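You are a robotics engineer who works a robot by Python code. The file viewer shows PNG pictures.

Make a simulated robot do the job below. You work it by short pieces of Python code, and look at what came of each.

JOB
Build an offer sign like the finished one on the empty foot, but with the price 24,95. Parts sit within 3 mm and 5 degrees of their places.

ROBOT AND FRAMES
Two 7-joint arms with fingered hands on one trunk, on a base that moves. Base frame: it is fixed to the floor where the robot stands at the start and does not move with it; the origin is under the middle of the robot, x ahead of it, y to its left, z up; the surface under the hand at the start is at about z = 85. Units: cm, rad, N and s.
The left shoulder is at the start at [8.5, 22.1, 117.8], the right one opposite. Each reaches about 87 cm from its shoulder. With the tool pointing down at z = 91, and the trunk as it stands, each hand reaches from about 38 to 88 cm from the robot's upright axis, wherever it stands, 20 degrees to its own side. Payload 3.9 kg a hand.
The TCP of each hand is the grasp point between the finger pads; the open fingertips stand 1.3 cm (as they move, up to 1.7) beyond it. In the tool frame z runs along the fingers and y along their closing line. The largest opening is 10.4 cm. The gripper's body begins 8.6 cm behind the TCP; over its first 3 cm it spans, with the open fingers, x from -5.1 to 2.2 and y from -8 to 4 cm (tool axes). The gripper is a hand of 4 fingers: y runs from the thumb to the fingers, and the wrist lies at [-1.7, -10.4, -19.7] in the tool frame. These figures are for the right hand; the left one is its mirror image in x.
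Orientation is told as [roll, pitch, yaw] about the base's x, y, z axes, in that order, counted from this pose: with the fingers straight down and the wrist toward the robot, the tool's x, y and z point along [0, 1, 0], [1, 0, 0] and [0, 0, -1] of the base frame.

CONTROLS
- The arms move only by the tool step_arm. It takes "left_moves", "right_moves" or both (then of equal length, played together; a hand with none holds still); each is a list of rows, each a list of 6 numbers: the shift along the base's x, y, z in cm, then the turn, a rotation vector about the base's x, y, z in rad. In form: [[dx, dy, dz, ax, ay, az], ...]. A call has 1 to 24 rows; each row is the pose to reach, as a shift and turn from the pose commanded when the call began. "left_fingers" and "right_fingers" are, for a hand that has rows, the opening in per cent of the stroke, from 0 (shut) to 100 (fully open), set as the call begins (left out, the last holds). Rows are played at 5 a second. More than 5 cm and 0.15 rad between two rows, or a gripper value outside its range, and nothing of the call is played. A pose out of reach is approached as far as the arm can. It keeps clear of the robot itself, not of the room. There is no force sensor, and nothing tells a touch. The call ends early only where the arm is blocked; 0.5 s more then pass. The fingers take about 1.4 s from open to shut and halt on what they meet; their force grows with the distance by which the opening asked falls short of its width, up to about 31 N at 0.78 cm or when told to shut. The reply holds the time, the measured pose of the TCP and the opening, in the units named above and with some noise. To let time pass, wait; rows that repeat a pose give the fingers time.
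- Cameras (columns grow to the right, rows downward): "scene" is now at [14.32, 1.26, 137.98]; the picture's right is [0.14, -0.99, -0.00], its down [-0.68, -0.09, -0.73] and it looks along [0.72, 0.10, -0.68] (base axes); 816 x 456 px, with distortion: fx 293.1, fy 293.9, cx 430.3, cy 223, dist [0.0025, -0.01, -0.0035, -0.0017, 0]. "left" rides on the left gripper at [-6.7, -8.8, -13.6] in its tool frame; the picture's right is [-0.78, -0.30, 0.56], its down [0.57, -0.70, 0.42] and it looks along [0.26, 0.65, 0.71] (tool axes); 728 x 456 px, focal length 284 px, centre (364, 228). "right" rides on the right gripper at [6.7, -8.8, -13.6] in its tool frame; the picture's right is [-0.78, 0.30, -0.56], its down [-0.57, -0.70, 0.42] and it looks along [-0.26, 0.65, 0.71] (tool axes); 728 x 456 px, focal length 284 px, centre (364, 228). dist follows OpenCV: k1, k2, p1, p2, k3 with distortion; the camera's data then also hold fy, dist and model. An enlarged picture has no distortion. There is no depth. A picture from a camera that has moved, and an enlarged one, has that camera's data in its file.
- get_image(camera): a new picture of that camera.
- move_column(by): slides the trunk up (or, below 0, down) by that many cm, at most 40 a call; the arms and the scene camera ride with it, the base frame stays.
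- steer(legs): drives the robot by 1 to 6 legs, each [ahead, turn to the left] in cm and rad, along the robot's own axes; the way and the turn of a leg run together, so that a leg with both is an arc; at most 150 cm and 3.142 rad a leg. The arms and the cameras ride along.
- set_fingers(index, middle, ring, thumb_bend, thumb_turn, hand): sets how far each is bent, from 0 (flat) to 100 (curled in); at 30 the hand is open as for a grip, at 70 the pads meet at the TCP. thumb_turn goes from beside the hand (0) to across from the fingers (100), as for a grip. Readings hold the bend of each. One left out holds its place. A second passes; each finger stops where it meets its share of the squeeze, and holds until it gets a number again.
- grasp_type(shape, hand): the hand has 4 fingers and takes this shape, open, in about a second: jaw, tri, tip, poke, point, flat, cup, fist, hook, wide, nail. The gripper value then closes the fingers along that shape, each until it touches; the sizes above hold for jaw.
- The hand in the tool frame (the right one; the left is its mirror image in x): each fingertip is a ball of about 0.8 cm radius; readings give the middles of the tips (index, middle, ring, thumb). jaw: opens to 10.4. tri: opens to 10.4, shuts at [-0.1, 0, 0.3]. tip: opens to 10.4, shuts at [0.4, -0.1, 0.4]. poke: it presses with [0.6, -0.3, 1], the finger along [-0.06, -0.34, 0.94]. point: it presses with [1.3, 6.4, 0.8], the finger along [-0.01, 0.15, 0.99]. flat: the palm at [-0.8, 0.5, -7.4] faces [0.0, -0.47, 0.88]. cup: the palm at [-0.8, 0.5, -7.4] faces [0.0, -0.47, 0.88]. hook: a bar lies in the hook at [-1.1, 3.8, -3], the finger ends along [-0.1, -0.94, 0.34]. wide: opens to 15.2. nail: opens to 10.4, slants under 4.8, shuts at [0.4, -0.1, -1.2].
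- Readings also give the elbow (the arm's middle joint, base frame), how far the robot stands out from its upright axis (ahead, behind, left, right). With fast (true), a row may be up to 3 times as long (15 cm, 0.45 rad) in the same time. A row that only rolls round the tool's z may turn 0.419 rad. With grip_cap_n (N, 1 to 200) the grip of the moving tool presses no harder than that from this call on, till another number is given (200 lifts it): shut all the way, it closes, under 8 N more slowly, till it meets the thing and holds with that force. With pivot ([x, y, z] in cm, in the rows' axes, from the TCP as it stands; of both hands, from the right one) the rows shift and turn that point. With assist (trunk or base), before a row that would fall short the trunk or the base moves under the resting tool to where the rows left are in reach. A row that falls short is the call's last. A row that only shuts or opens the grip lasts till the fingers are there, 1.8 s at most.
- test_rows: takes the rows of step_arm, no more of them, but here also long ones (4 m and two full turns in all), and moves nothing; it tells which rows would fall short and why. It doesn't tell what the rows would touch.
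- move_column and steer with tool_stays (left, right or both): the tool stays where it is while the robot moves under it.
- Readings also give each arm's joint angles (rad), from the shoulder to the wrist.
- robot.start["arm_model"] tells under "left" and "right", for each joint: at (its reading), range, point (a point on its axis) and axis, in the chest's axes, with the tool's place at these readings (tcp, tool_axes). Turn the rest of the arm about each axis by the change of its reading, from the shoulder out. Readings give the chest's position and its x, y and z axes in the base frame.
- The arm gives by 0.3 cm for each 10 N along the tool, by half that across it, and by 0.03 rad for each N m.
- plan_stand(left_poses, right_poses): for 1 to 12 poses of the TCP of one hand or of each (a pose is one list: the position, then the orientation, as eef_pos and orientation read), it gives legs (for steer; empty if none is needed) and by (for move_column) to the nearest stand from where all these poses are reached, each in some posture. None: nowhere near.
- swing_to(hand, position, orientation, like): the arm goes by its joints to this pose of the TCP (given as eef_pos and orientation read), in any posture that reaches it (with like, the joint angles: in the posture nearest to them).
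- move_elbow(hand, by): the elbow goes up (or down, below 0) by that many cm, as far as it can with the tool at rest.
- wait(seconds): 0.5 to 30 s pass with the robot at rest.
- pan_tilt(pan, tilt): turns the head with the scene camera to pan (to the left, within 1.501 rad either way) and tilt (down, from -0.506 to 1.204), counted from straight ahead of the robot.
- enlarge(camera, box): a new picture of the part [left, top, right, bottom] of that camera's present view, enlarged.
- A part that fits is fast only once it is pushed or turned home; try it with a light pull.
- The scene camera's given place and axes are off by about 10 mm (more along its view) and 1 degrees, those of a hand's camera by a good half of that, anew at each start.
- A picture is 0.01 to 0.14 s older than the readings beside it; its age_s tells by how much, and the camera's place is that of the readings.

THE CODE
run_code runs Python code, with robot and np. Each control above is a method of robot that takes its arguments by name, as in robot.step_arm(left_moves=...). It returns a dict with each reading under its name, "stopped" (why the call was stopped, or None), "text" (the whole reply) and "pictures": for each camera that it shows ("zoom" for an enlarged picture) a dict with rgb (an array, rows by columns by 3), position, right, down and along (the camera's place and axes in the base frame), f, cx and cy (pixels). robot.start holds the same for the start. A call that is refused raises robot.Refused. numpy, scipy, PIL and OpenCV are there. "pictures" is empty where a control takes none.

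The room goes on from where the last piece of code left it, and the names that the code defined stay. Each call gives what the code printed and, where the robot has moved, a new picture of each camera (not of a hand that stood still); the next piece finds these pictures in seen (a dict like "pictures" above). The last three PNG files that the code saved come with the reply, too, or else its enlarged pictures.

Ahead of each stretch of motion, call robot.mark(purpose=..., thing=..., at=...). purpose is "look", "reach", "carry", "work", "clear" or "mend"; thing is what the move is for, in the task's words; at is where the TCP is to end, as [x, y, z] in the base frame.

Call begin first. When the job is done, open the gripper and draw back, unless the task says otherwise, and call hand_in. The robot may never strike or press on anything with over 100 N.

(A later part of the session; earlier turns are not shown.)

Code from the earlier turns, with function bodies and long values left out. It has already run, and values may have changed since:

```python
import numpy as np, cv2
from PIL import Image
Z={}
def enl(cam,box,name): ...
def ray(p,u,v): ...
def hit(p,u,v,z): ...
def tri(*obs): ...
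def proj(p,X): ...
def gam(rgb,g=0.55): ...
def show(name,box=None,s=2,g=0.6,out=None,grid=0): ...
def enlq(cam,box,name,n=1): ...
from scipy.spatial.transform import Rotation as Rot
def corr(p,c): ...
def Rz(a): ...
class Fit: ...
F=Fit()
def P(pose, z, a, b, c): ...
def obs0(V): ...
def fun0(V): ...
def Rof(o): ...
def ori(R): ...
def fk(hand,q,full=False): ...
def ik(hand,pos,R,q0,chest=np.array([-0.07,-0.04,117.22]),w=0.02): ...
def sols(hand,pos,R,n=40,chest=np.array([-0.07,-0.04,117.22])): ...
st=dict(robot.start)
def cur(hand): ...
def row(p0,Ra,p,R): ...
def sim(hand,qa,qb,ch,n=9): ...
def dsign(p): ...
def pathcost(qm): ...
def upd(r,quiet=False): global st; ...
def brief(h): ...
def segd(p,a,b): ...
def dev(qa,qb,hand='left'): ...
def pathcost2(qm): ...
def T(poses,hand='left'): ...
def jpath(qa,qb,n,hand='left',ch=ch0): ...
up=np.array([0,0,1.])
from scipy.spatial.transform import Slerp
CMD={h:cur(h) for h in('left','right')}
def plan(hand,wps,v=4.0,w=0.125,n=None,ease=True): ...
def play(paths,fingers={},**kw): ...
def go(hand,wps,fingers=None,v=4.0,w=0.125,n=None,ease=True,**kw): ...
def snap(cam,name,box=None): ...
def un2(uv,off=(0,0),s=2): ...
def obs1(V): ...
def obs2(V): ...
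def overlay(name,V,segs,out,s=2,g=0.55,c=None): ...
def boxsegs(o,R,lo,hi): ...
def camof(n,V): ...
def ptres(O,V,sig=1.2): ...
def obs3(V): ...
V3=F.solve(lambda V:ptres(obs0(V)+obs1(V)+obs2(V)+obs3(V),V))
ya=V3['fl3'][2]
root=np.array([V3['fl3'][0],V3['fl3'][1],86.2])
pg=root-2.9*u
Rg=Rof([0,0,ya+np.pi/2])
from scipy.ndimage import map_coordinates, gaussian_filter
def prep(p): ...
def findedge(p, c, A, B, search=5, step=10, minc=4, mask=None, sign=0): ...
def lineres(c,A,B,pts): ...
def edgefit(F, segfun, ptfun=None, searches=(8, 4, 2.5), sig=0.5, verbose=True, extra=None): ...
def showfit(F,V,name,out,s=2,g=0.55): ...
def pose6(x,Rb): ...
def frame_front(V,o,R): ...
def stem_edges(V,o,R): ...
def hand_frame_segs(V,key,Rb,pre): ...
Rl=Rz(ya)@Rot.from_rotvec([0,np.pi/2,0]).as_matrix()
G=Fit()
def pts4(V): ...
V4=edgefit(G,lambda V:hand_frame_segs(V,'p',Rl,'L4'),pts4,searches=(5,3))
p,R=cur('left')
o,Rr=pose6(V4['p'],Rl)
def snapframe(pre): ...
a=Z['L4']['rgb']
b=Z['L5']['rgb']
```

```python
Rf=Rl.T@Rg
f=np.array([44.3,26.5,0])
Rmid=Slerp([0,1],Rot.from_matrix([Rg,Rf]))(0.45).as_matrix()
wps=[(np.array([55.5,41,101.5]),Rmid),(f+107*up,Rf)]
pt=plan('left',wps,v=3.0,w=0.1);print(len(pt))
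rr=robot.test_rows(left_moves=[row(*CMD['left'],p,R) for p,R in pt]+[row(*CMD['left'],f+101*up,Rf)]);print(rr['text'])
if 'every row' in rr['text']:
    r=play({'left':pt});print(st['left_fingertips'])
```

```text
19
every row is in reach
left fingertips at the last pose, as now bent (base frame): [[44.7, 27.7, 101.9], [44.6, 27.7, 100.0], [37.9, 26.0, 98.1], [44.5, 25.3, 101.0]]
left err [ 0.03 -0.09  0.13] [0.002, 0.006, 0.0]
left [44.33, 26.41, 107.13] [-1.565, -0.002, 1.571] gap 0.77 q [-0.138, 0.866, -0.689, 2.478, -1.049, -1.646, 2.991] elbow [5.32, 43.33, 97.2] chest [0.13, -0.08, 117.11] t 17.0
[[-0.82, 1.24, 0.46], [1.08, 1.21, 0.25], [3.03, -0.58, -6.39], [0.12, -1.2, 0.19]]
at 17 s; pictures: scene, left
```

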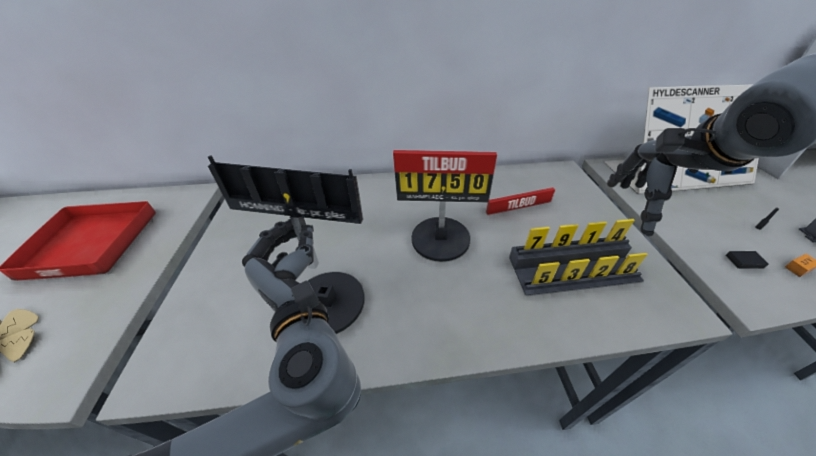

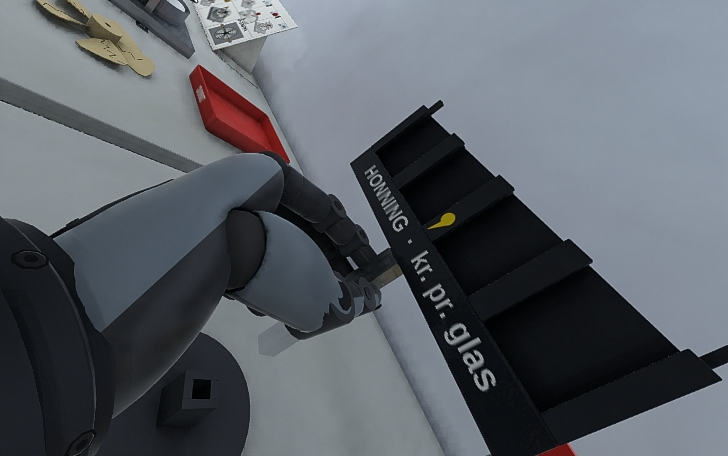

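```python
snapframe('L6');snap('left','L6s',[140,355,260,440]);snap('scene','S6f',[200,145,370,235]);snap('scene','S6s',[270,240,380,316])
show('L6s',None,2,0.4,'a');show('S6f',None,2,0.45,'b');show('S6s',None,2,0.45,'c')
```

```text
at 17 s; pictures: a.png, b.png, c.png
```

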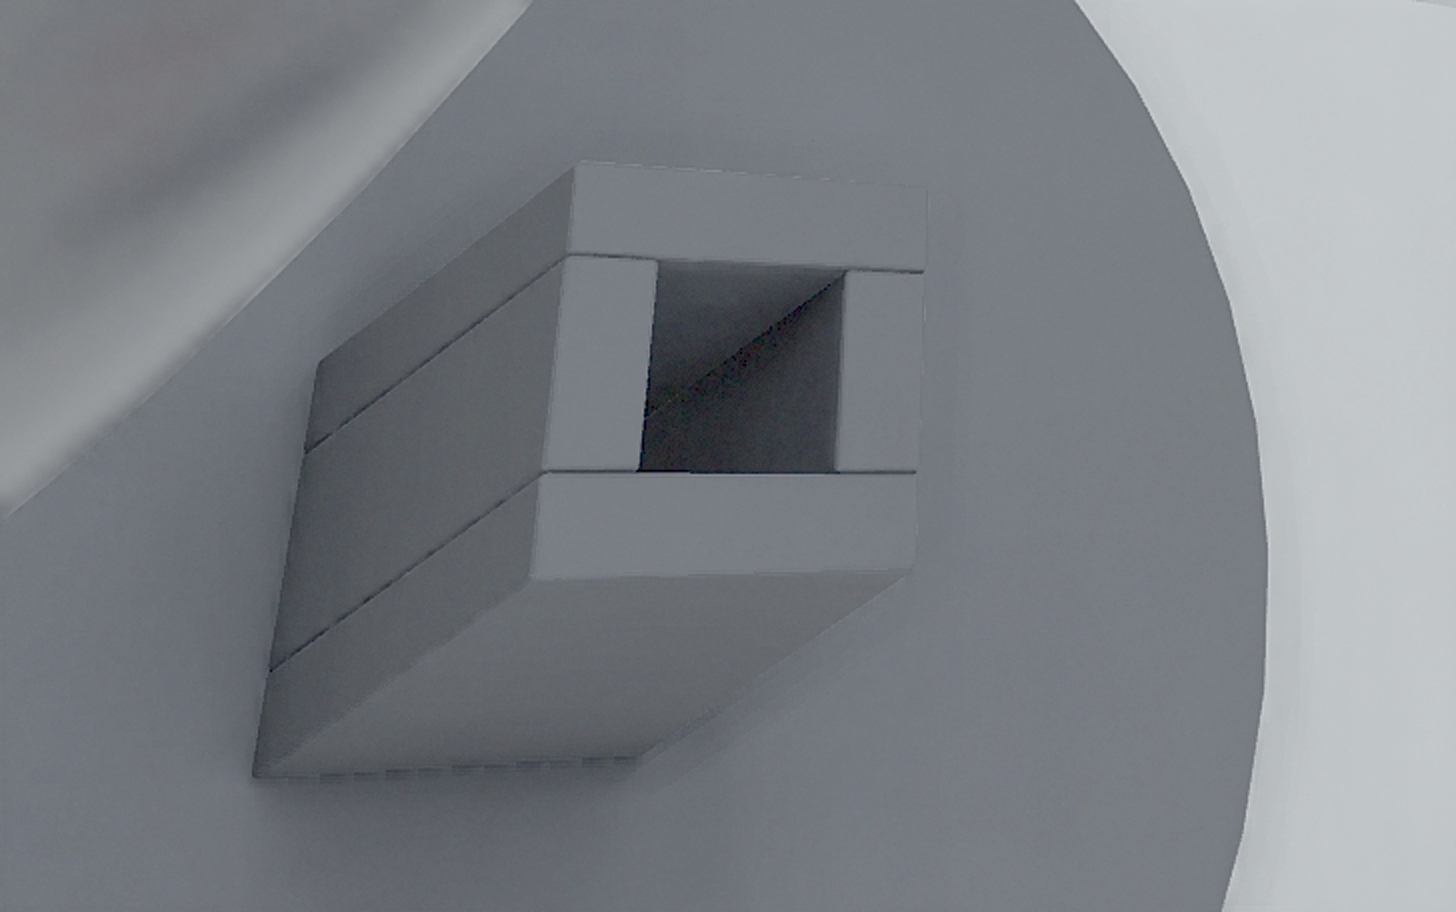

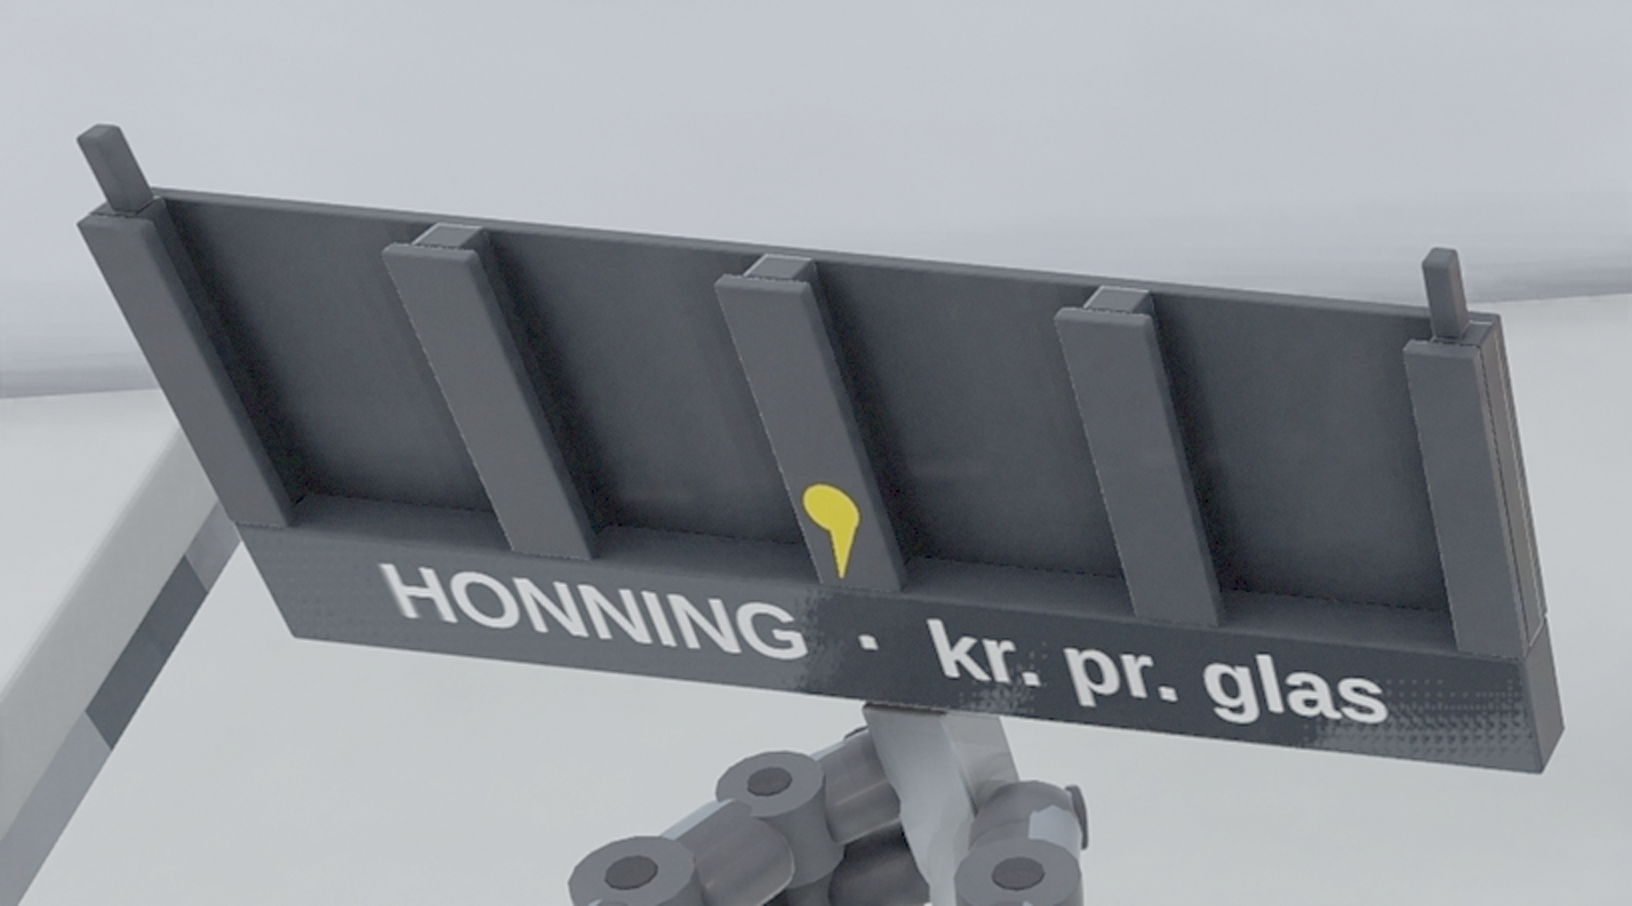

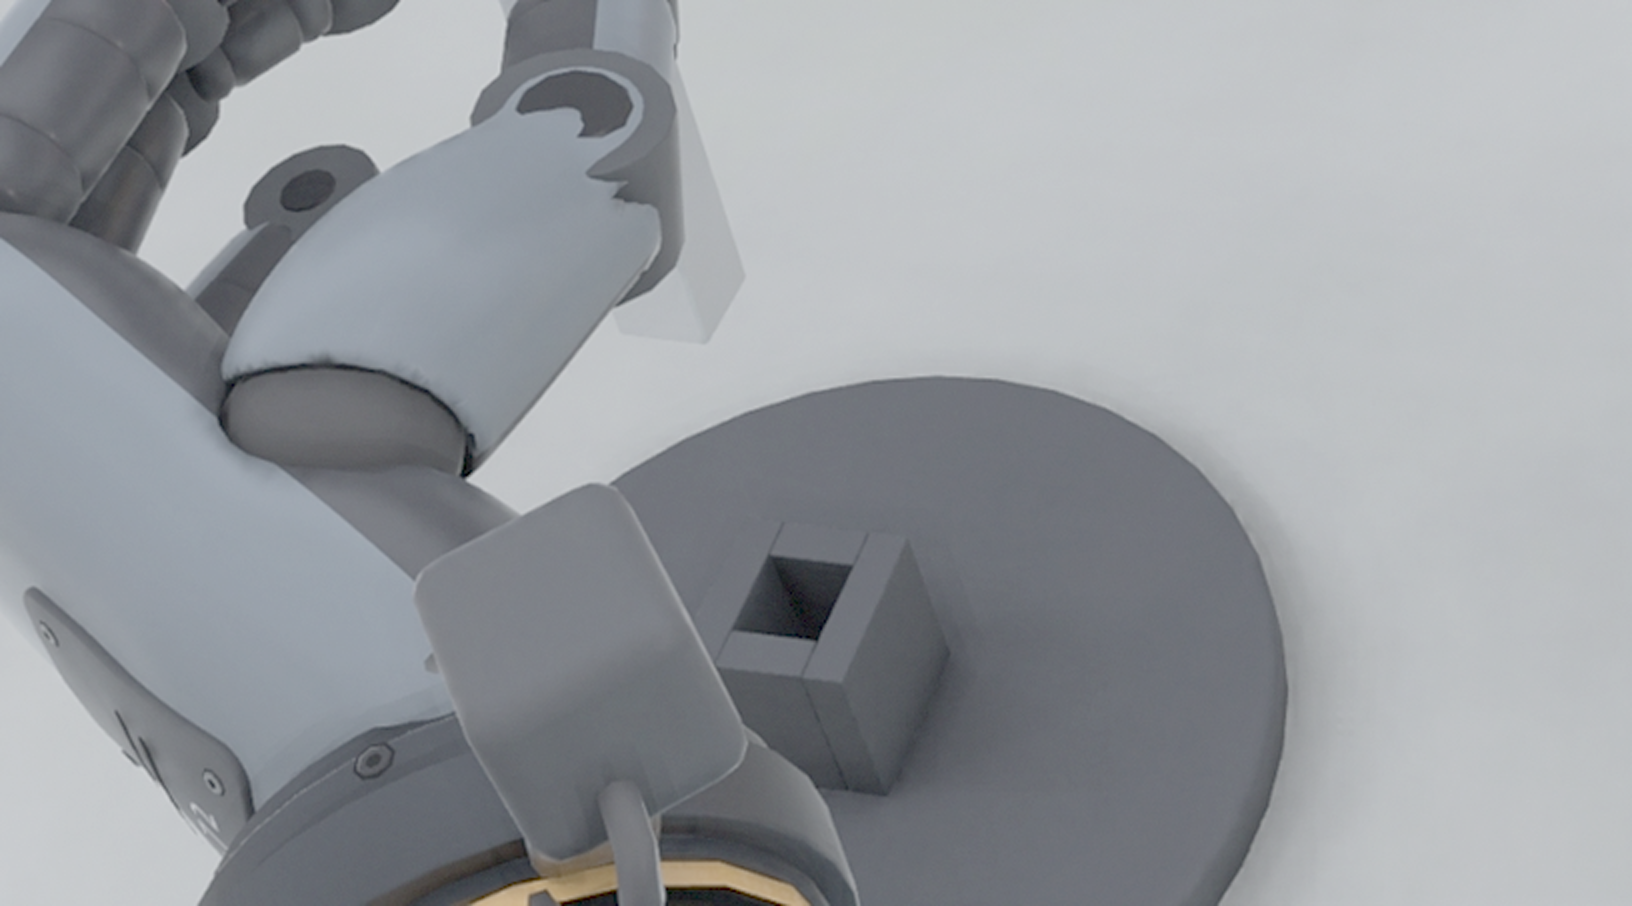

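```python
for n in Z:
    if n[:2]=='L6': Z[n]['stop']='sL6'
    if n[:2]=='S6': Z[n]['stop']='sS6'
for s_ in ['sL6','sS6']: F.add(s_,[0]*6,[.06,.06,.06,.0012,.0012,.0012])
p,R=cur('left');o4,R4=pose6(V4['p'],Rl);Rg4=Rof(Z['L4']['st']['left_orientation']);t4=Rg4.T@(o4-np.array(Z['L4']['st']['left_eef_pos']))
F.add('p6',list(p+R@t4)+[0,0.03,0]);F.add('sd',1.35,.1);F.add('fb',1.3,.3)
I3=np.eye(3)
def sock(V):
    hi,ho,hh=V['ftd']
    return (lambda d,a,b,h=None:P(V['ft'],V['zt'],a*d/2,b*d/2,hh if h is None else h)),hi,ho
def obs6(V):
    V['W']=V['hdim'][0]
    s,hi,ho=sock(V);fb=V['fb']
    O=[(s(ho,-1,1),'L6s',(578,162)),(s(ho,1,1),'L6s',(927,187)),(s(ho,1,-1),'L6s',(913,568)),(s(ho,-1,-1),'L6s',(530,578)),(s(hi,-1,1),'L6s',(657,260)),(s(hi,1,1),'L6s',(846,271)),(s(hi,1,-1),'L6s',(835,471)),(s(hi,-1,-1),'L6s',(639,470)),(s(ho,-1,1,fb),'L6s',(317,363)),(s(ho,-1,-1,fb),'L6s',(252,776)),(s(ho,1,-1,fb),'L6s',(638,757)),
       (s(hi,1,1),'S6s',(770,555)),(s(hi,1,-1),'S6s',(853,565)),(s(hi,-1,-1),'S6s',(817,641)),(s(hi,-1,1),'S6s',(733,630)),(s(ho,1,-1),'S6s',(908,535)),(s(ho,-1,-1),'S6s',(843,683)),(s(ho,-1,-1,fb),'S6s',(888,795)),(s(ho,1,-1,fb),'S6s',(950,653))]
    o,R=pose6(V['p6'],I3);E,f=frame_front(V,o,R);g,Ls=stem_edges(V,o,R);cm=V['fpt'];W=V['W'];Tf,Hb,Hf,pp,wp,wo,sw,Ls=V['fdim']
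    O+=[(g(-1,1,-Ls),'S6s',(621,333)),(g(-1,-1,-Ls),'S6s',(706,344)),(g(1,-1,-Ls),'S6s',(745,276)),(f(W/2,Hf),'S6f',(78,223)),(f(-W/2,Hf),'S6f',(1480,348)),(f(W/2,0),'S6f',(295,636)),(f(-W/2,0),'S6f',(1541,773)),(f(-W/2,0,Tf/2),'S6f',(1564,729)),(f(-W/2,Hf,Tf/2),'S6f',(1501,315)),(f(cm[0],cm[1]),'S6f',(841,578)),(f(cm[2],cm[3]),'S6f',(869,642))]
    return [(X,n,un2(uv)) for X,n,uv in O]
show('L6a',None,2,0.5,'a');show('L6t',None,2,0.9,'b');show('L6c',None,2,0.5,'c')
allpts=lambda V:obs0(V)+obs1(V)+obs2(V)+obs3(V)+obs6(V)
V6=F.solve(lambda V:ptres(allpts(V),V))
```

```text
scene [-0.95, -0.184, -0.498, 0.018, 0.015, 0.003] +- [0.18, 0.185, 0.263, 0.003, 0.002, 0.002]
left [0.069, 0.388, -0.587, 0.003, 0.005, 0.011] +- [0.09, 0.095, 0.137, 0.002, 0.002, 0.003]
right [0.532, 0.125, -0.067, -0.002, 0.008, 0.008] +- [0.257, 0.199, 0.198, 0.003, 0.004, 0.003]
zt 85.308 +- 0.08
hd [82.586, -15.6, 0.419] +- [0.196, 0.21, 0.004]
hdim [20.538, 4.389, 1.179] +- [0.081, 0.037, 0.035]
sg [66.518, 5.528, 0.098] +- [0.142, 0.128, 0.004]
sgz [12.757, 20.074] +- [0.101, 0.084]
rk [61.443, -13.634, 0.255] +- [0.204, 0.182, 0.004]
rkd [4.12, 6.591, 10.921, 7.489, 6.921, 0.025] +- [0.032, 0.04, 0.142, 0.155, 0.058, 0.034]
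ft [44.864, 26.722, -0.013] +- [0.09, 0.118, 0.004]
ftd [1.456, 2.806, 4.861] +- [0.013, 0.019, 0.153]
fl [69.505, 45.095, 0.42] +- [0.105, 0.091, 0.003]
fdim [1.13, 2.22, 7.415, 4.969, 1.264, 0.949, 1.316, 11.501] +- [0.029, 0.018, 0.032, 0.022, 0.016, 0.011, 0.023, 0.072]
fpt [0.284, 2.459, 0.232, 1.225] +- [0.017, 0.021, 0.017, 0.019]
fl2 [63.526, 51.567, 0.416] +- [0.119, 0.102, 0.004]
sL0 [0.026, 0.025, 0.019, -0.0, -0.0, 0.001] +- [0.06, 0.061, 0.057, 0.001, 0.001, 0.001]
sR0 [0.013, 0.004, -0.001, -0.0, 0.0, 0.0] +- [0.06, 0.059, 0.06, 0.001, 0.001, 0.001]
sL1 [0.009, -0.03, 0.025, 0.0, 0.0, -0.0] +- [0.052, 0.053, 0.047, 0.001, 0.001, 0.001]
sL2 [-0.008, -0.013, -0.003, 0.0, 0.0, -0.0] +- [0.053, 0.055, 0.051, 0.001, 0.001, 0.001]
sL3 [-0.028, -0.021, -0.036, 0.0, 0.0, -0.0] +- [0.057, 0.058, 0.054, 0.001, 0.001, 0.001]
sS2 [0.01, 0.006, 0.006, -0.0, 0.0, -0.0] +- [0.056, 0.054, 0.059, 0.001, 0.001, 0.001]
fl3 [63.22, 51.972, 0.416] +- [0.122, 0.102, 0.003]
sL6 [0.003, 0.052, -0.011, -0.0, -0.0, 0.0] +- [0.059, 0.058, 0.057, 0.001, 0.001, 0.001]
sS6 [-0.002, 0.001, 0.001, -0.0, 0.0, 0.0] +- [0.049, 0.048, 0.058, 0.001, 0.001, 0.001]
p6 [45.086, 26.268, 109.449, 0.012, 0.041, -0.012] +- [0.113, 0.093, 0.127, 0.003, 0.004, 0.005]
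sd 1.347 +- 0.046
fb 1.466 +- 0.171
rms 0.891429301842167
at 17 s; pictures: a.png, b.png, c.png
```

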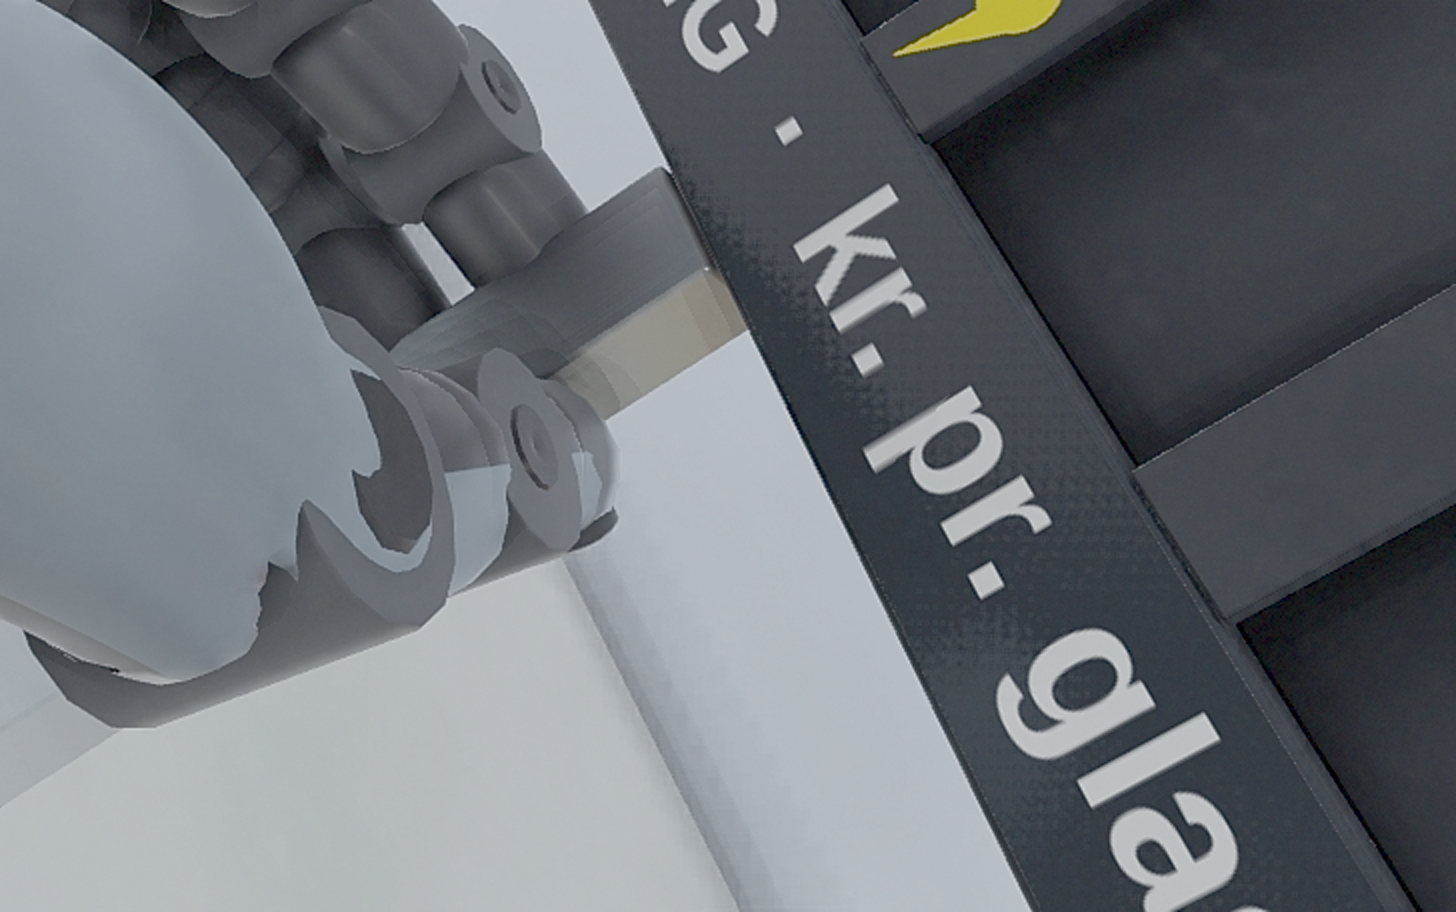

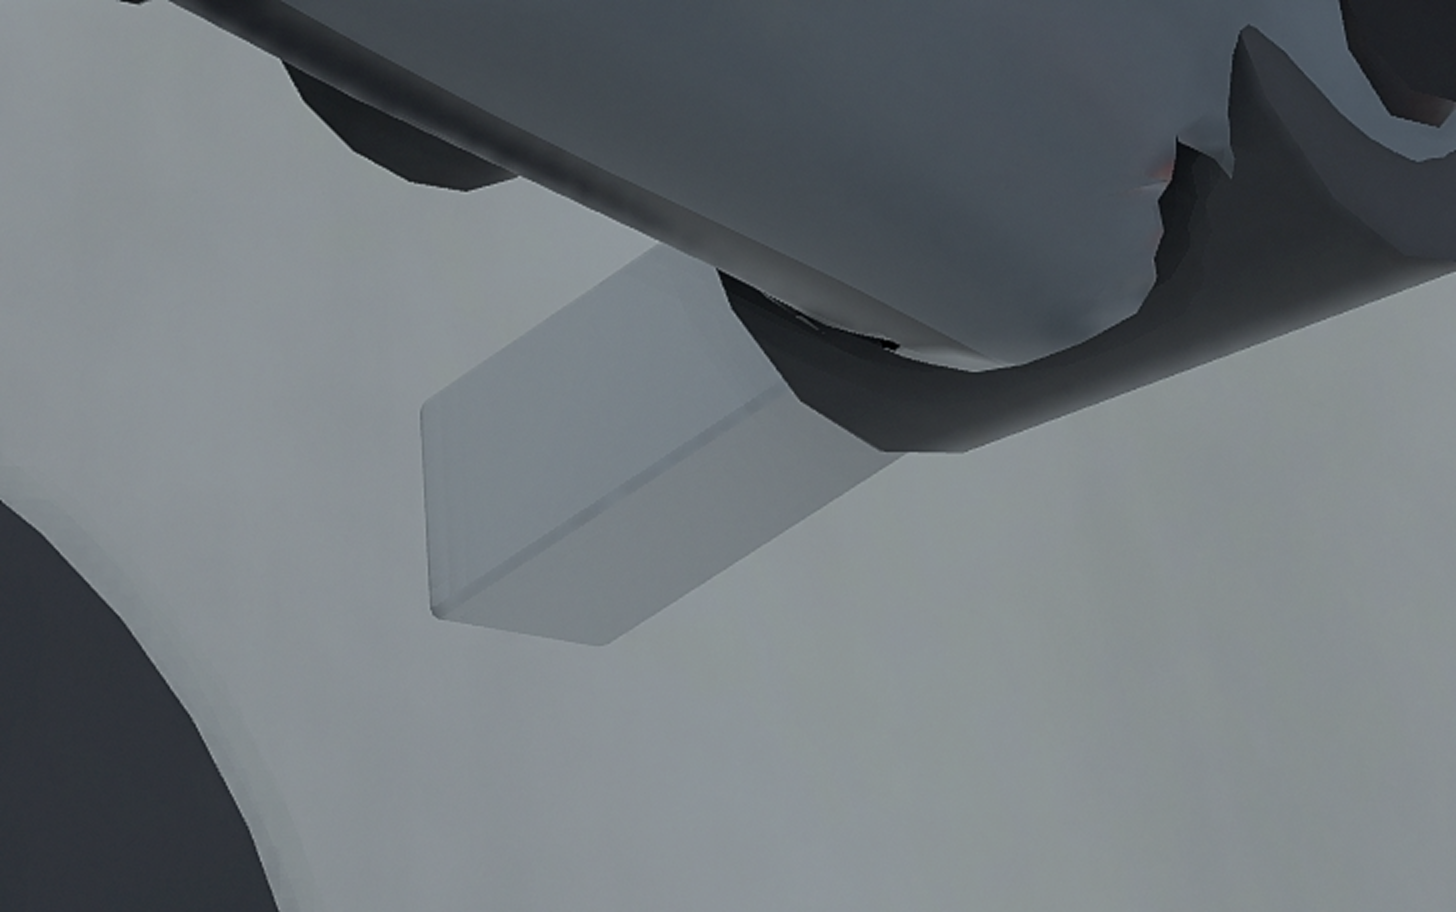

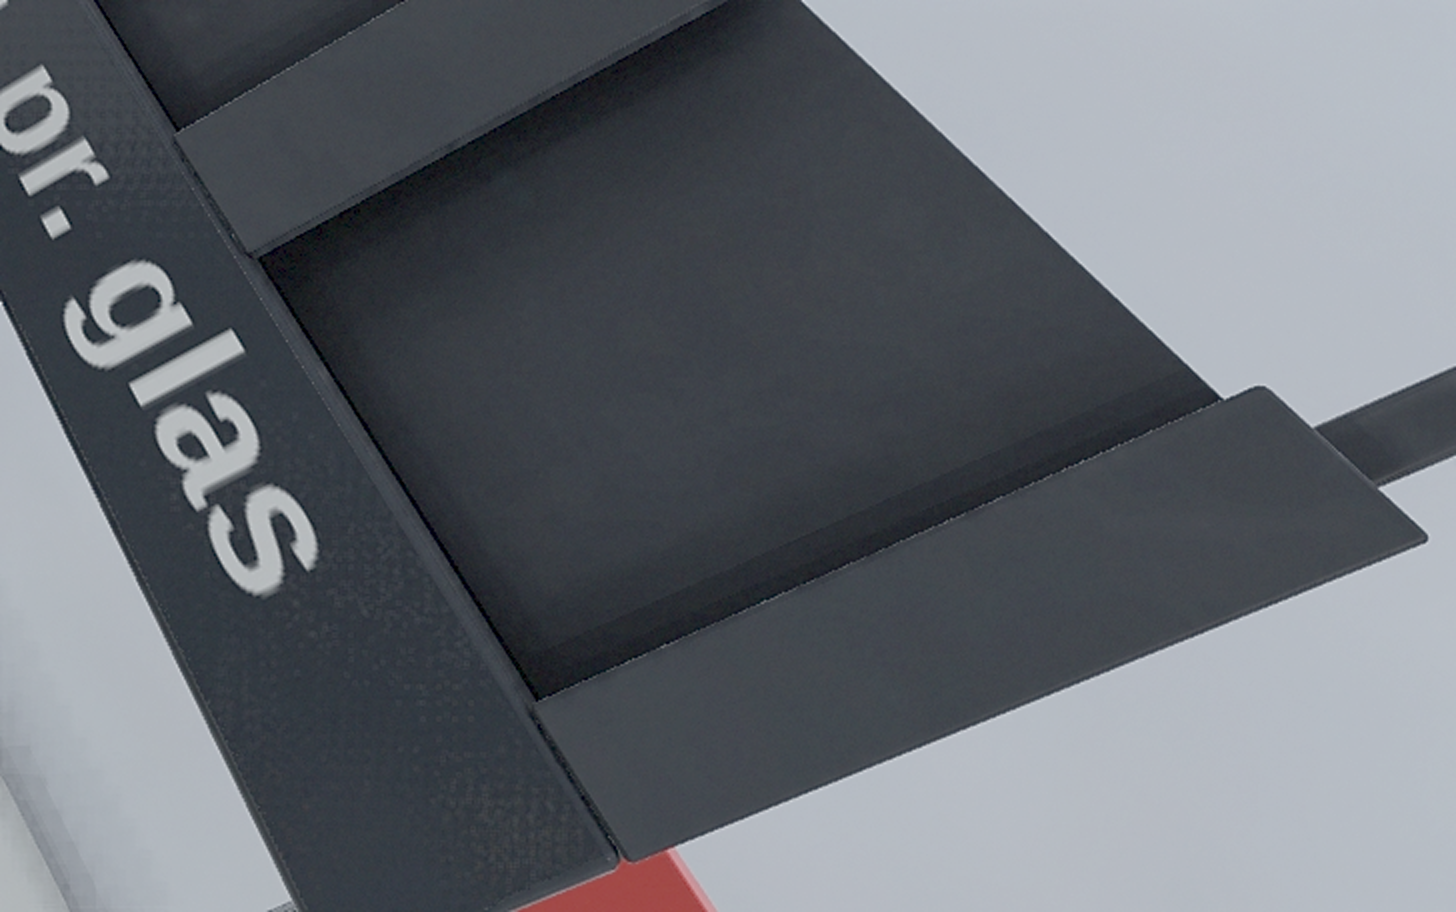

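```python
def obs6b(V):
    V['W']=V['hdim'][0]
    o,R=pose6(V['p6'],I3);E,f=frame_front(V,o,R);g,Ls=stem_edges(V,o,R);cm=V['fpt'];W=V['W'];Tf,Hb,Hf,pp,wp,wo,sw,Ls=V['fdim']
    O=[(f(cm[0],cm[1]),'L6a',(891,56)),(f(cm[2],cm[3]),'L6a',(789,131)),(g(-1,1,0),'L6a',(664,166)),(g(-1,-1,0),'L6a',(709,268)),(g(-1,1,-Ls),'L6t',(419,404)),(g(-1,-1,-Ls),'L6t',(432,618)),(g(1,-1,-Ls),'L6t',(604,648)),(f(-W/2,Hf),'L6c',(1429,539)),(f(-W/2+wo,Hf),'L6c',(1263,385)),(f(-W/2,Hb),'L6c',(620,863))]
    return [(X,n,un2(uv)) for X,n,uv in O]
allpts=lambda V:obs0(V)+obs1(V)+obs2(V)+obs3(V)+obs6(V)+obs6b(V)
F.solve(lambda V:ptres(allpts(V),V),verbose=False)
def hole_segs(V,n,k=0.75):
    s,hi,ho=sock(V)
    return [(n,s(hi,-k,1),s(hi,k,1)),(n,s(hi,-k,-1),s(hi,k,-1)),(n,s(hi,1,-k),s(hi,1,k)),(n,s(hi,-1,-k),s(hi,-1,k))]
def segs6(V):
    V['W']=V['hdim'][0]
    S=hand_frame_segs(V,'p6',I3,'L6')
    o,R=pose6(V['p6'],I3);E,f=frame_front(V,o,R);g,Ls=stem_edges(V,o,R);W=V['W'];Tf,Hb,Hf,pp,wp,wo,sw,Ls=V['fdim']
    S+=[('L6t',g(-.8,-1,-Ls),g(.8,-1,-Ls))]
    S+=[('S6f',f(W/2-.3,0),f(1.5,0)),('S6f',f(-2.5,0),f(-W/2+.3,0)),('S6f',f(W/2,.3),f(W/2,Hf-.3)),('S6f',f(-W/2,.3,Tf/2),f(-W/2,Hf-.3,Tf/2)),('S6f',f(W/2-1,Hf,Tf/2),f(-W/2+1.3,Hf,Tf/2))]
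    for n in ['foot','footL','L6s','S6s']: S+=hole_segs(V,n)
    return S
V6=edgefit(F,segs6,allpts,searches=(5,3))
showfit(F,V6,'L6s','a',g=.4);showfit(F,V6,'L6t','b',g=.9);showfit(F,V6,'S6f','c')
o,R=pose6(V6['p6'],I3);tip=o+R@[0,0,-V6['fdim'][7]];print('tip',tip,'hole',sock(V6)[0](0,0,0))
```

```text
scene [-1.1, -0.32, -0.578, 0.015, 0.017, 0.005] +- [0.128, 0.118, 0.248, 0.002, 0.001, 0.001]
left [0.009, 0.454, -0.533, 0.005, 0.007, 0.015] +- [0.073, 0.079, 0.123, 0.001, 0.002, 0.002]
right [0.421, 0.111, -0.216, -0.006, 0.009, 0.007] +- [0.271, 0.173, 0.182, 0.003, 0.004, 0.003]
zt 85.288 +- 0.076
hd [82.348, -15.645, 0.418] +- [0.158, 0.192, 0.003]
hdim [20.536, 4.364, 1.2] +- [0.081, 0.038, 0.036]
sg [66.478, 5.536, 0.095] +- [0.111, 0.121, 0.004]
sgz [12.731, 20.082] +- [0.098, 0.083]
rk [61.224, -13.61, 0.253] +- [0.194, 0.179, 0.003]
rkd [4.113, 6.583, 11.0, 7.586, 6.916, 0.021] +- [0.034, 0.042, 0.144, 0.151, 0.061, 0.036]
ft [44.897, 26.87, -0.016] +- [0.074, 0.1, 0.003]
ftd [1.484, 2.813, 4.783] +- [0.009, 0.018, 0.123]
fl [69.441, 45.061, 0.417] +- [0.087, 0.074, 0.002]
fdim [1.119, 2.209, 7.398, 4.966, 1.262, 0.96, 1.31, 11.42] +- [0.019, 0.014, 0.03, 0.022, 0.016, 0.01, 0.008, 0.048]
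fpt [0.277, 2.448, 0.223, 1.219] +- [0.015, 0.017, 0.015, 0.016]
fl2 [63.49, 51.575, 0.412] +- [0.098, 0.097, 0.002]
sL0 [0.03, 0.015, -0.01, -0.001, 0.0, 0.001] +- [0.063, 0.06, 0.053, 0.001, 0.001, 0.001]
sR0 [0.009, 0.003, -0.002, -0.0, 0.0, 0.0] +- [0.06, 0.059, 0.06, 0.001, 0.001, 0.001]
sL1 [0.011, -0.022, 0.018, -0.0, 0.0, -0.0] +- [0.053, 0.052, 0.047, 0.001, 0.001, 0.001]
sL2 [-0.006, -0.006, 0.0, 0.0, 0.0, -0.0] +- [0.053, 0.055, 0.051, 0.001, 0.001, 0.001]
sL3 [-0.025, -0.019, -0.033, 0.0, 0.0, -0.0] +- [0.058, 0.059, 0.056, 0.001, 0.001, 0.001]
sS2 [0.006, 0.003, 0.006, -0.0, 0.0, 0.0] +- [0.056, 0.055, 0.059, 0.001, 0.001, 0.001]
fl3 [63.158, 51.96, 0.412] +- [0.107, 0.093, 0.002]
sL6 [-0.008, 0.047, 0.018, 0.0, -0.0, 0.001] +- [0.059, 0.06, 0.054, 0.001, 0.001, 0.001]
sS6 [-0.009, -0.009, -0.015, 0.0, 0.0, -0.0] +- [0.048, 0.047, 0.055, 0.001, 0.001, 0.001]
p6 [44.912, 26.236, 109.652, 0.007, 0.043, -0.021] +- [0.068, 0.08, 0.087, 0.001, 0.002, 0.002]
sd 1.385 +- 0.01
fb 1.388 +- 0.138
rms 0.7768803953151093
tip [44.43 26.33 98.24] hole [44.9  26.87 90.07]
at 17 s; pictures: a.png, b.png, c.png
```

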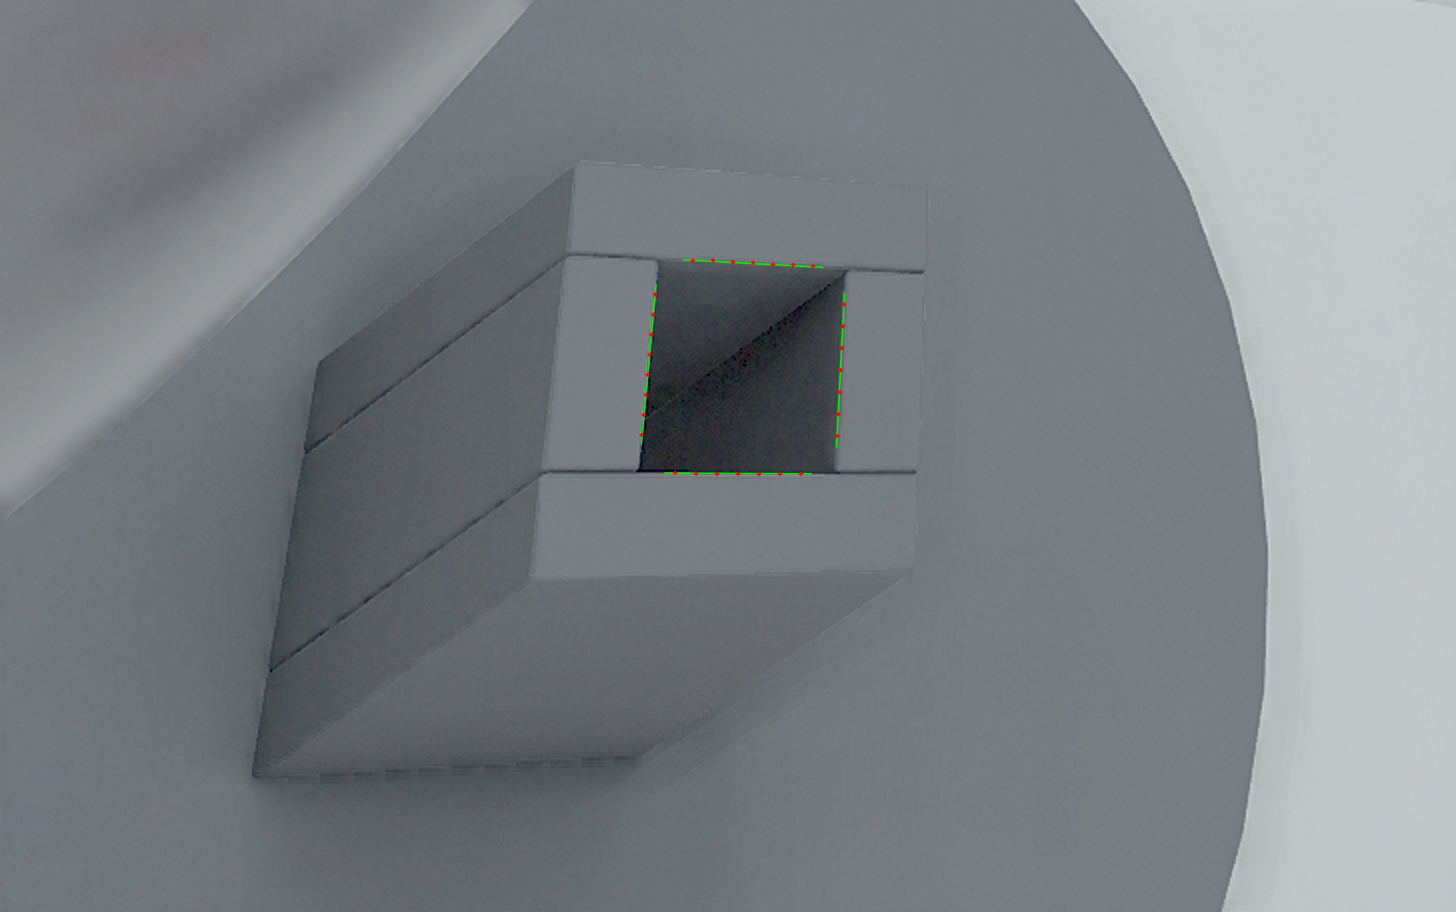

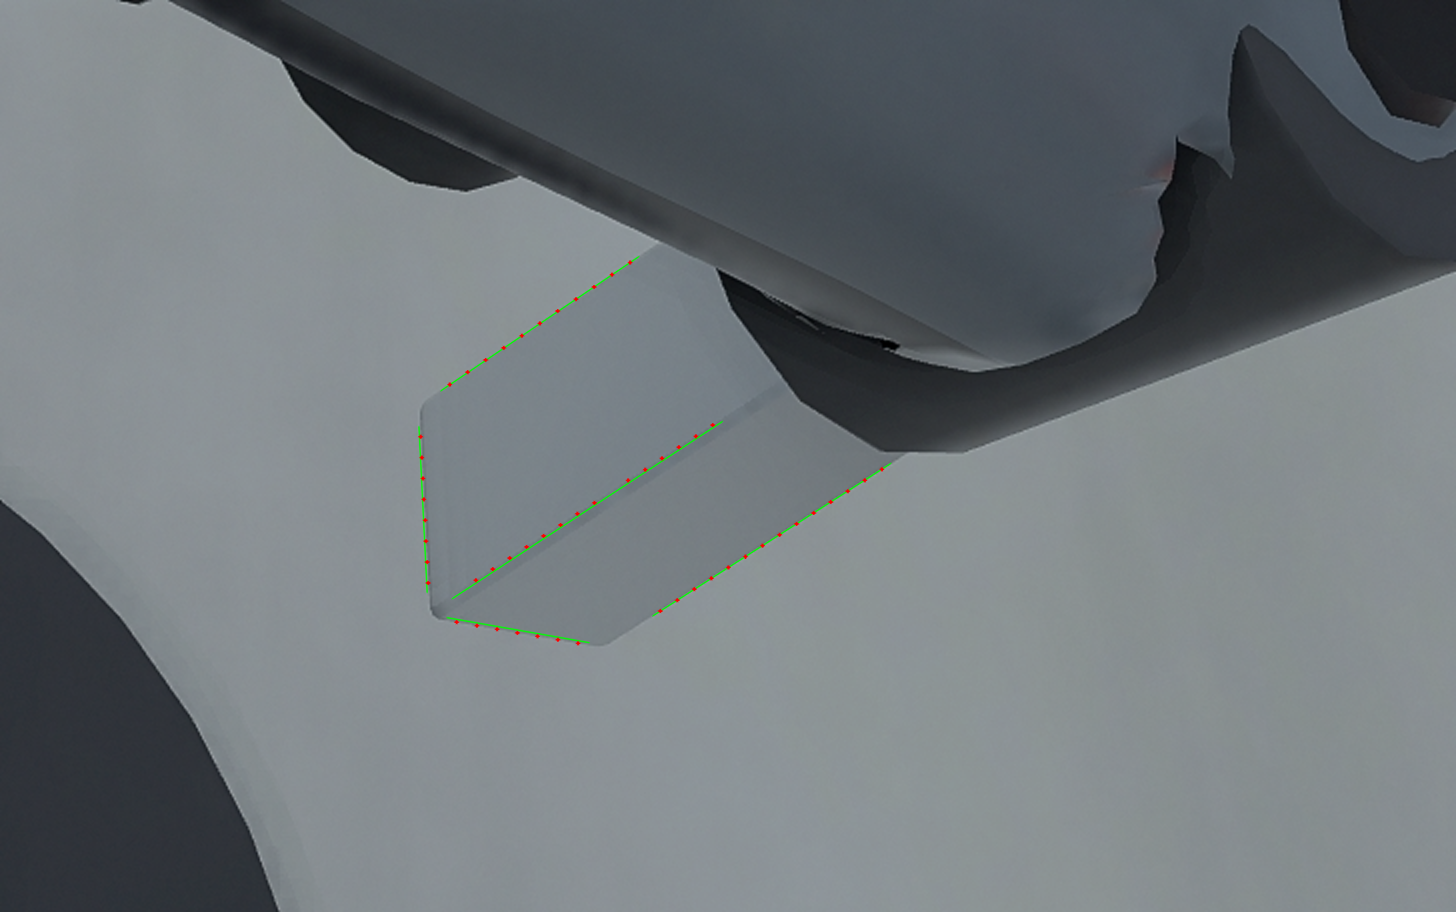

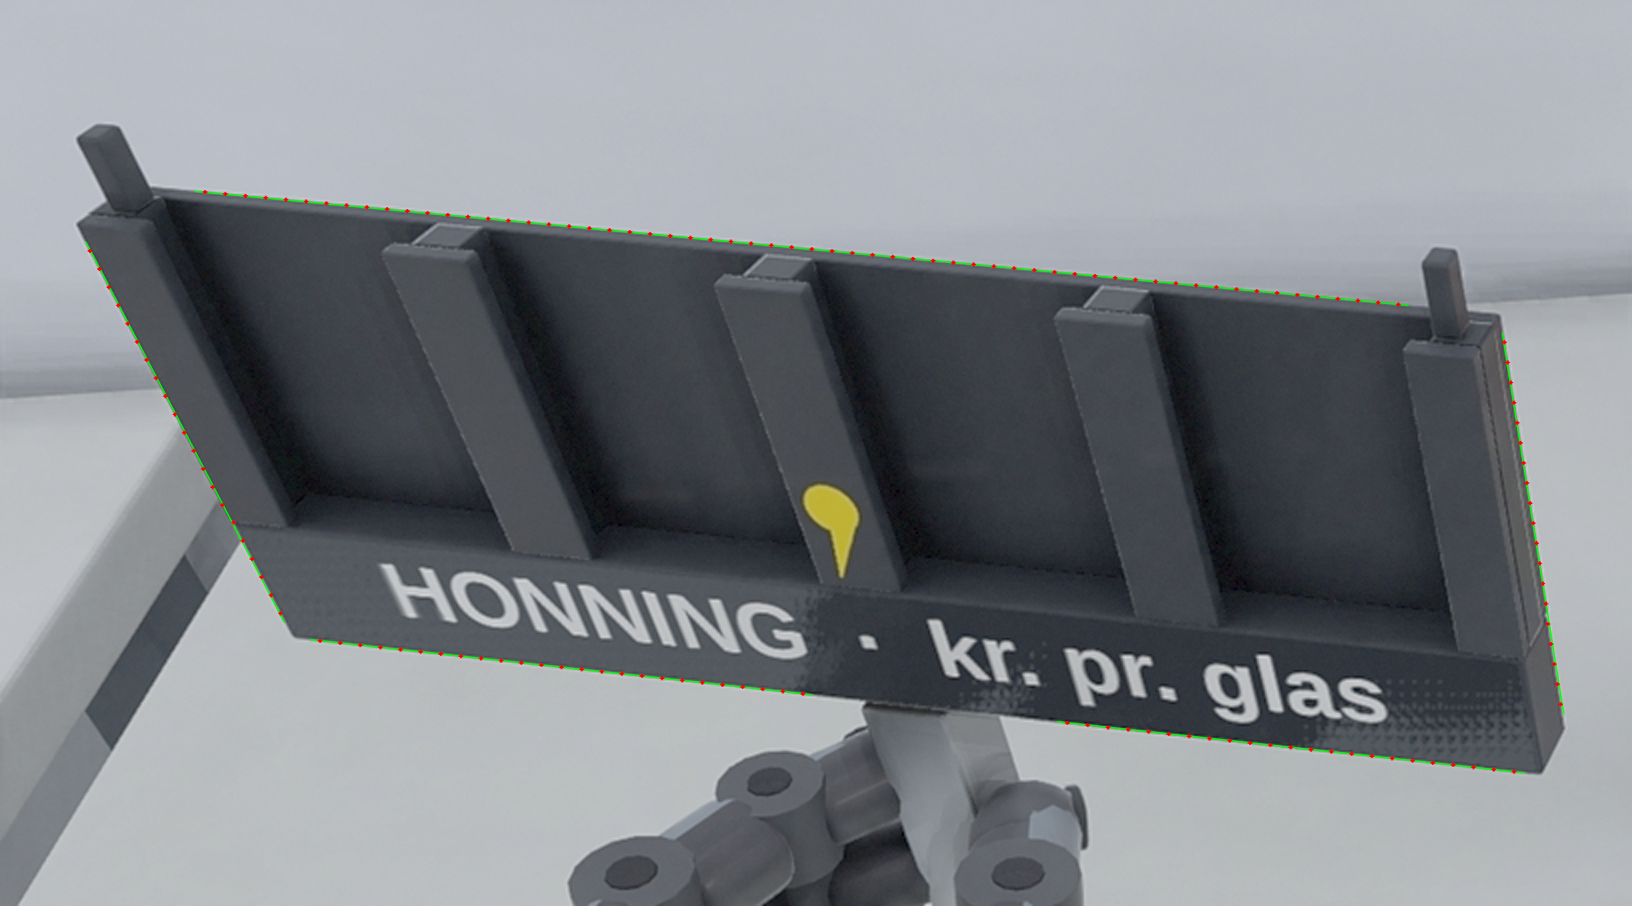

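```python
def Rv(v): return Rot.from_rotvec(v).as_matrix()
robot.mark(purpose='carry',thing='sign frame to the empty foot',at=[44.9,26.9,95.6])
zc=st['chest position'][2]
r=upd(robot.move_column(by=-6.5));print(r['text'])
dz=-6.5
for h in CMD: CMD[h]=(CMD[h][0]+dz*up,CMD[h][1])
tip_now=tip+dz*up
hole=sock(V6)[0](0,0,0)
dR=Rz(V6['ft'][2])@R.T
pc,Rc=CMD['left']
tgt=hole+0.6*up
pn=tgt+dR@(pc-tip_now);Rn=dR@Rc
print(pn,ori(Rn))
T([(pn,Rn),(pn-4.3*up,Rn)])
```

```text
time_s: 18.4
left_eef_pos: [44.3, 26.3, 100.61]
left_orientation: [-1.567, -0.002, 1.571]
left_finger_gap: 0.77
left_shape: tri
left_bend: [67.0, 67.0, 100.0, 67.0, 100.0]
left_fingertips: [[-0.82, 1.24, 0.46], [1.08, 1.21, 0.25], [3.03, -0.58, -6.39], [0.12, -1.2, 0.19]]
left_joint angles: [-0.143, 0.862, -0.686, 2.475, -1.052, -1.641, 2.993]
left_elbow: [5.49, 42.78, 90.8]
right_eef_pos: [54.76, -25.88, 103.18]
right_orientation: [-0.001, -0.001, 0.0]
right_finger_gap: 10.36
right_shape: jaw
right_bend: [30.0, 30.0, 30.0, 30.0, 98.0]
right_fingertips: [[1.25, 5.92, 0.3], [-1.07, 6.09, 0.36], [-3.49, 6.04, 0.02], [0.04, -6.05, 0.07]]
right_joint angles: [0.949, 1.566, -0.595, 1.887, -1.726, 1.285, -2.527]
right_elbow: [18.57, -48.89, 116.07]
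trunk travel left (down, up): [-56.0, 38.0]
robot x, y, heading: [0.31, -0.07, -0.003]
stands out: [62.4, 23.5, 50.7, 55.8]
chest position: [-0.01, -0.12, 110.83]
chest axes: [[1.0, 0.0, 0.0001], [0.0, 1.0, -0.0001], [-0.0001, 0.0001, 1.0]]
head pan, tilt: [0.136, 0.752]
[44.4  27.11 99.41] [-1.61  0.01  1.57]
   every row is in reach | left fingertips at the last pose, as now bent (base frame): [[44.8, 28.4, 95.9], [44.8, 28.4, 94.0], [38.2, 26.7, 91.8], [44.6, 26.0, 95.0]]
at 18 s; pictures: scene, right, left
```

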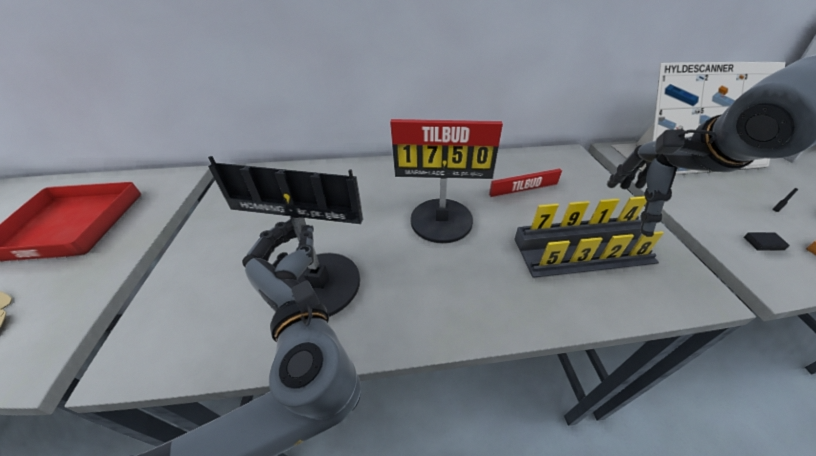

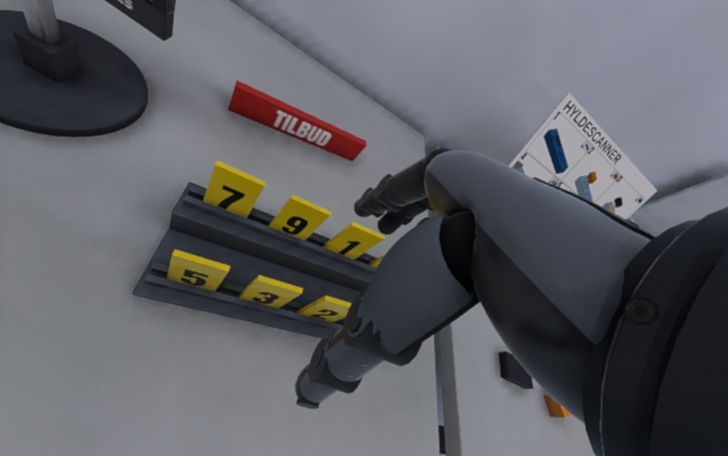

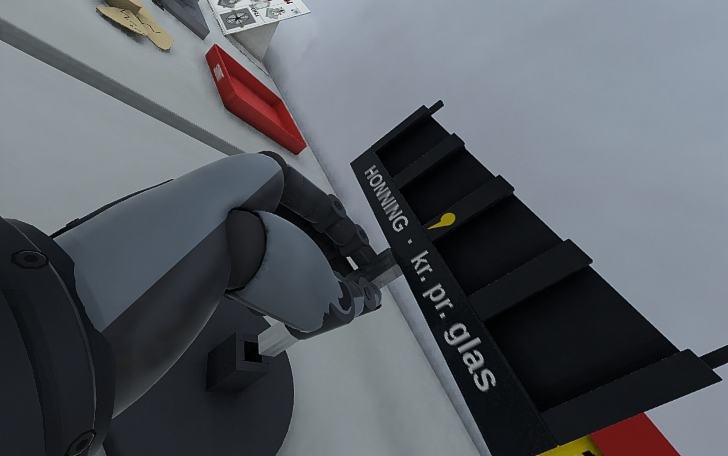

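```python
snap('right','R7');snap('right','R7r',[125,150,395,335]);snap('right','R7h',[215,70,380,175]);snap('scene','S7r',[505,185,675,285]);snap('scene','S7h',[478,158,574,206]);snap('scene','S7g',[375,110,515,245])
r=go('left',[(pn,Rn)],n=3)
def snapins(pre,spre):
    snapframe(pre);snap('left',pre+'s',[215,310,315,390]);snap('scene',spre+'f',[200,145,370,240]);snap('scene',spre+'s',[280,238,360,298])
    for n in Z:
        if n.startswith(pre): Z[n]['stop']='s'+pre
        if n.startswith(spre): Z[n]['stop']='s'+spre
snapins('L8','S8')
show('L8s',None,2,0.45,'a');show('S8s',None,2,0.45,'b')
```

```text
left err [ 0.09 -0.27  0.17] [0.005, 0.002, -0.003]
left [44.49, 26.84, 99.58] [-1.611, 0.003, 1.572] gap 0.77 q [-0.271, 0.719, -0.592, 2.421, -1.175, -1.466, 3.005] elbow [1.64, 39.79, 88.38] chest [0.04, -0.01, 110.62] t 19.3
at 19 s; pictures: scene, left, a.png, b.png
```

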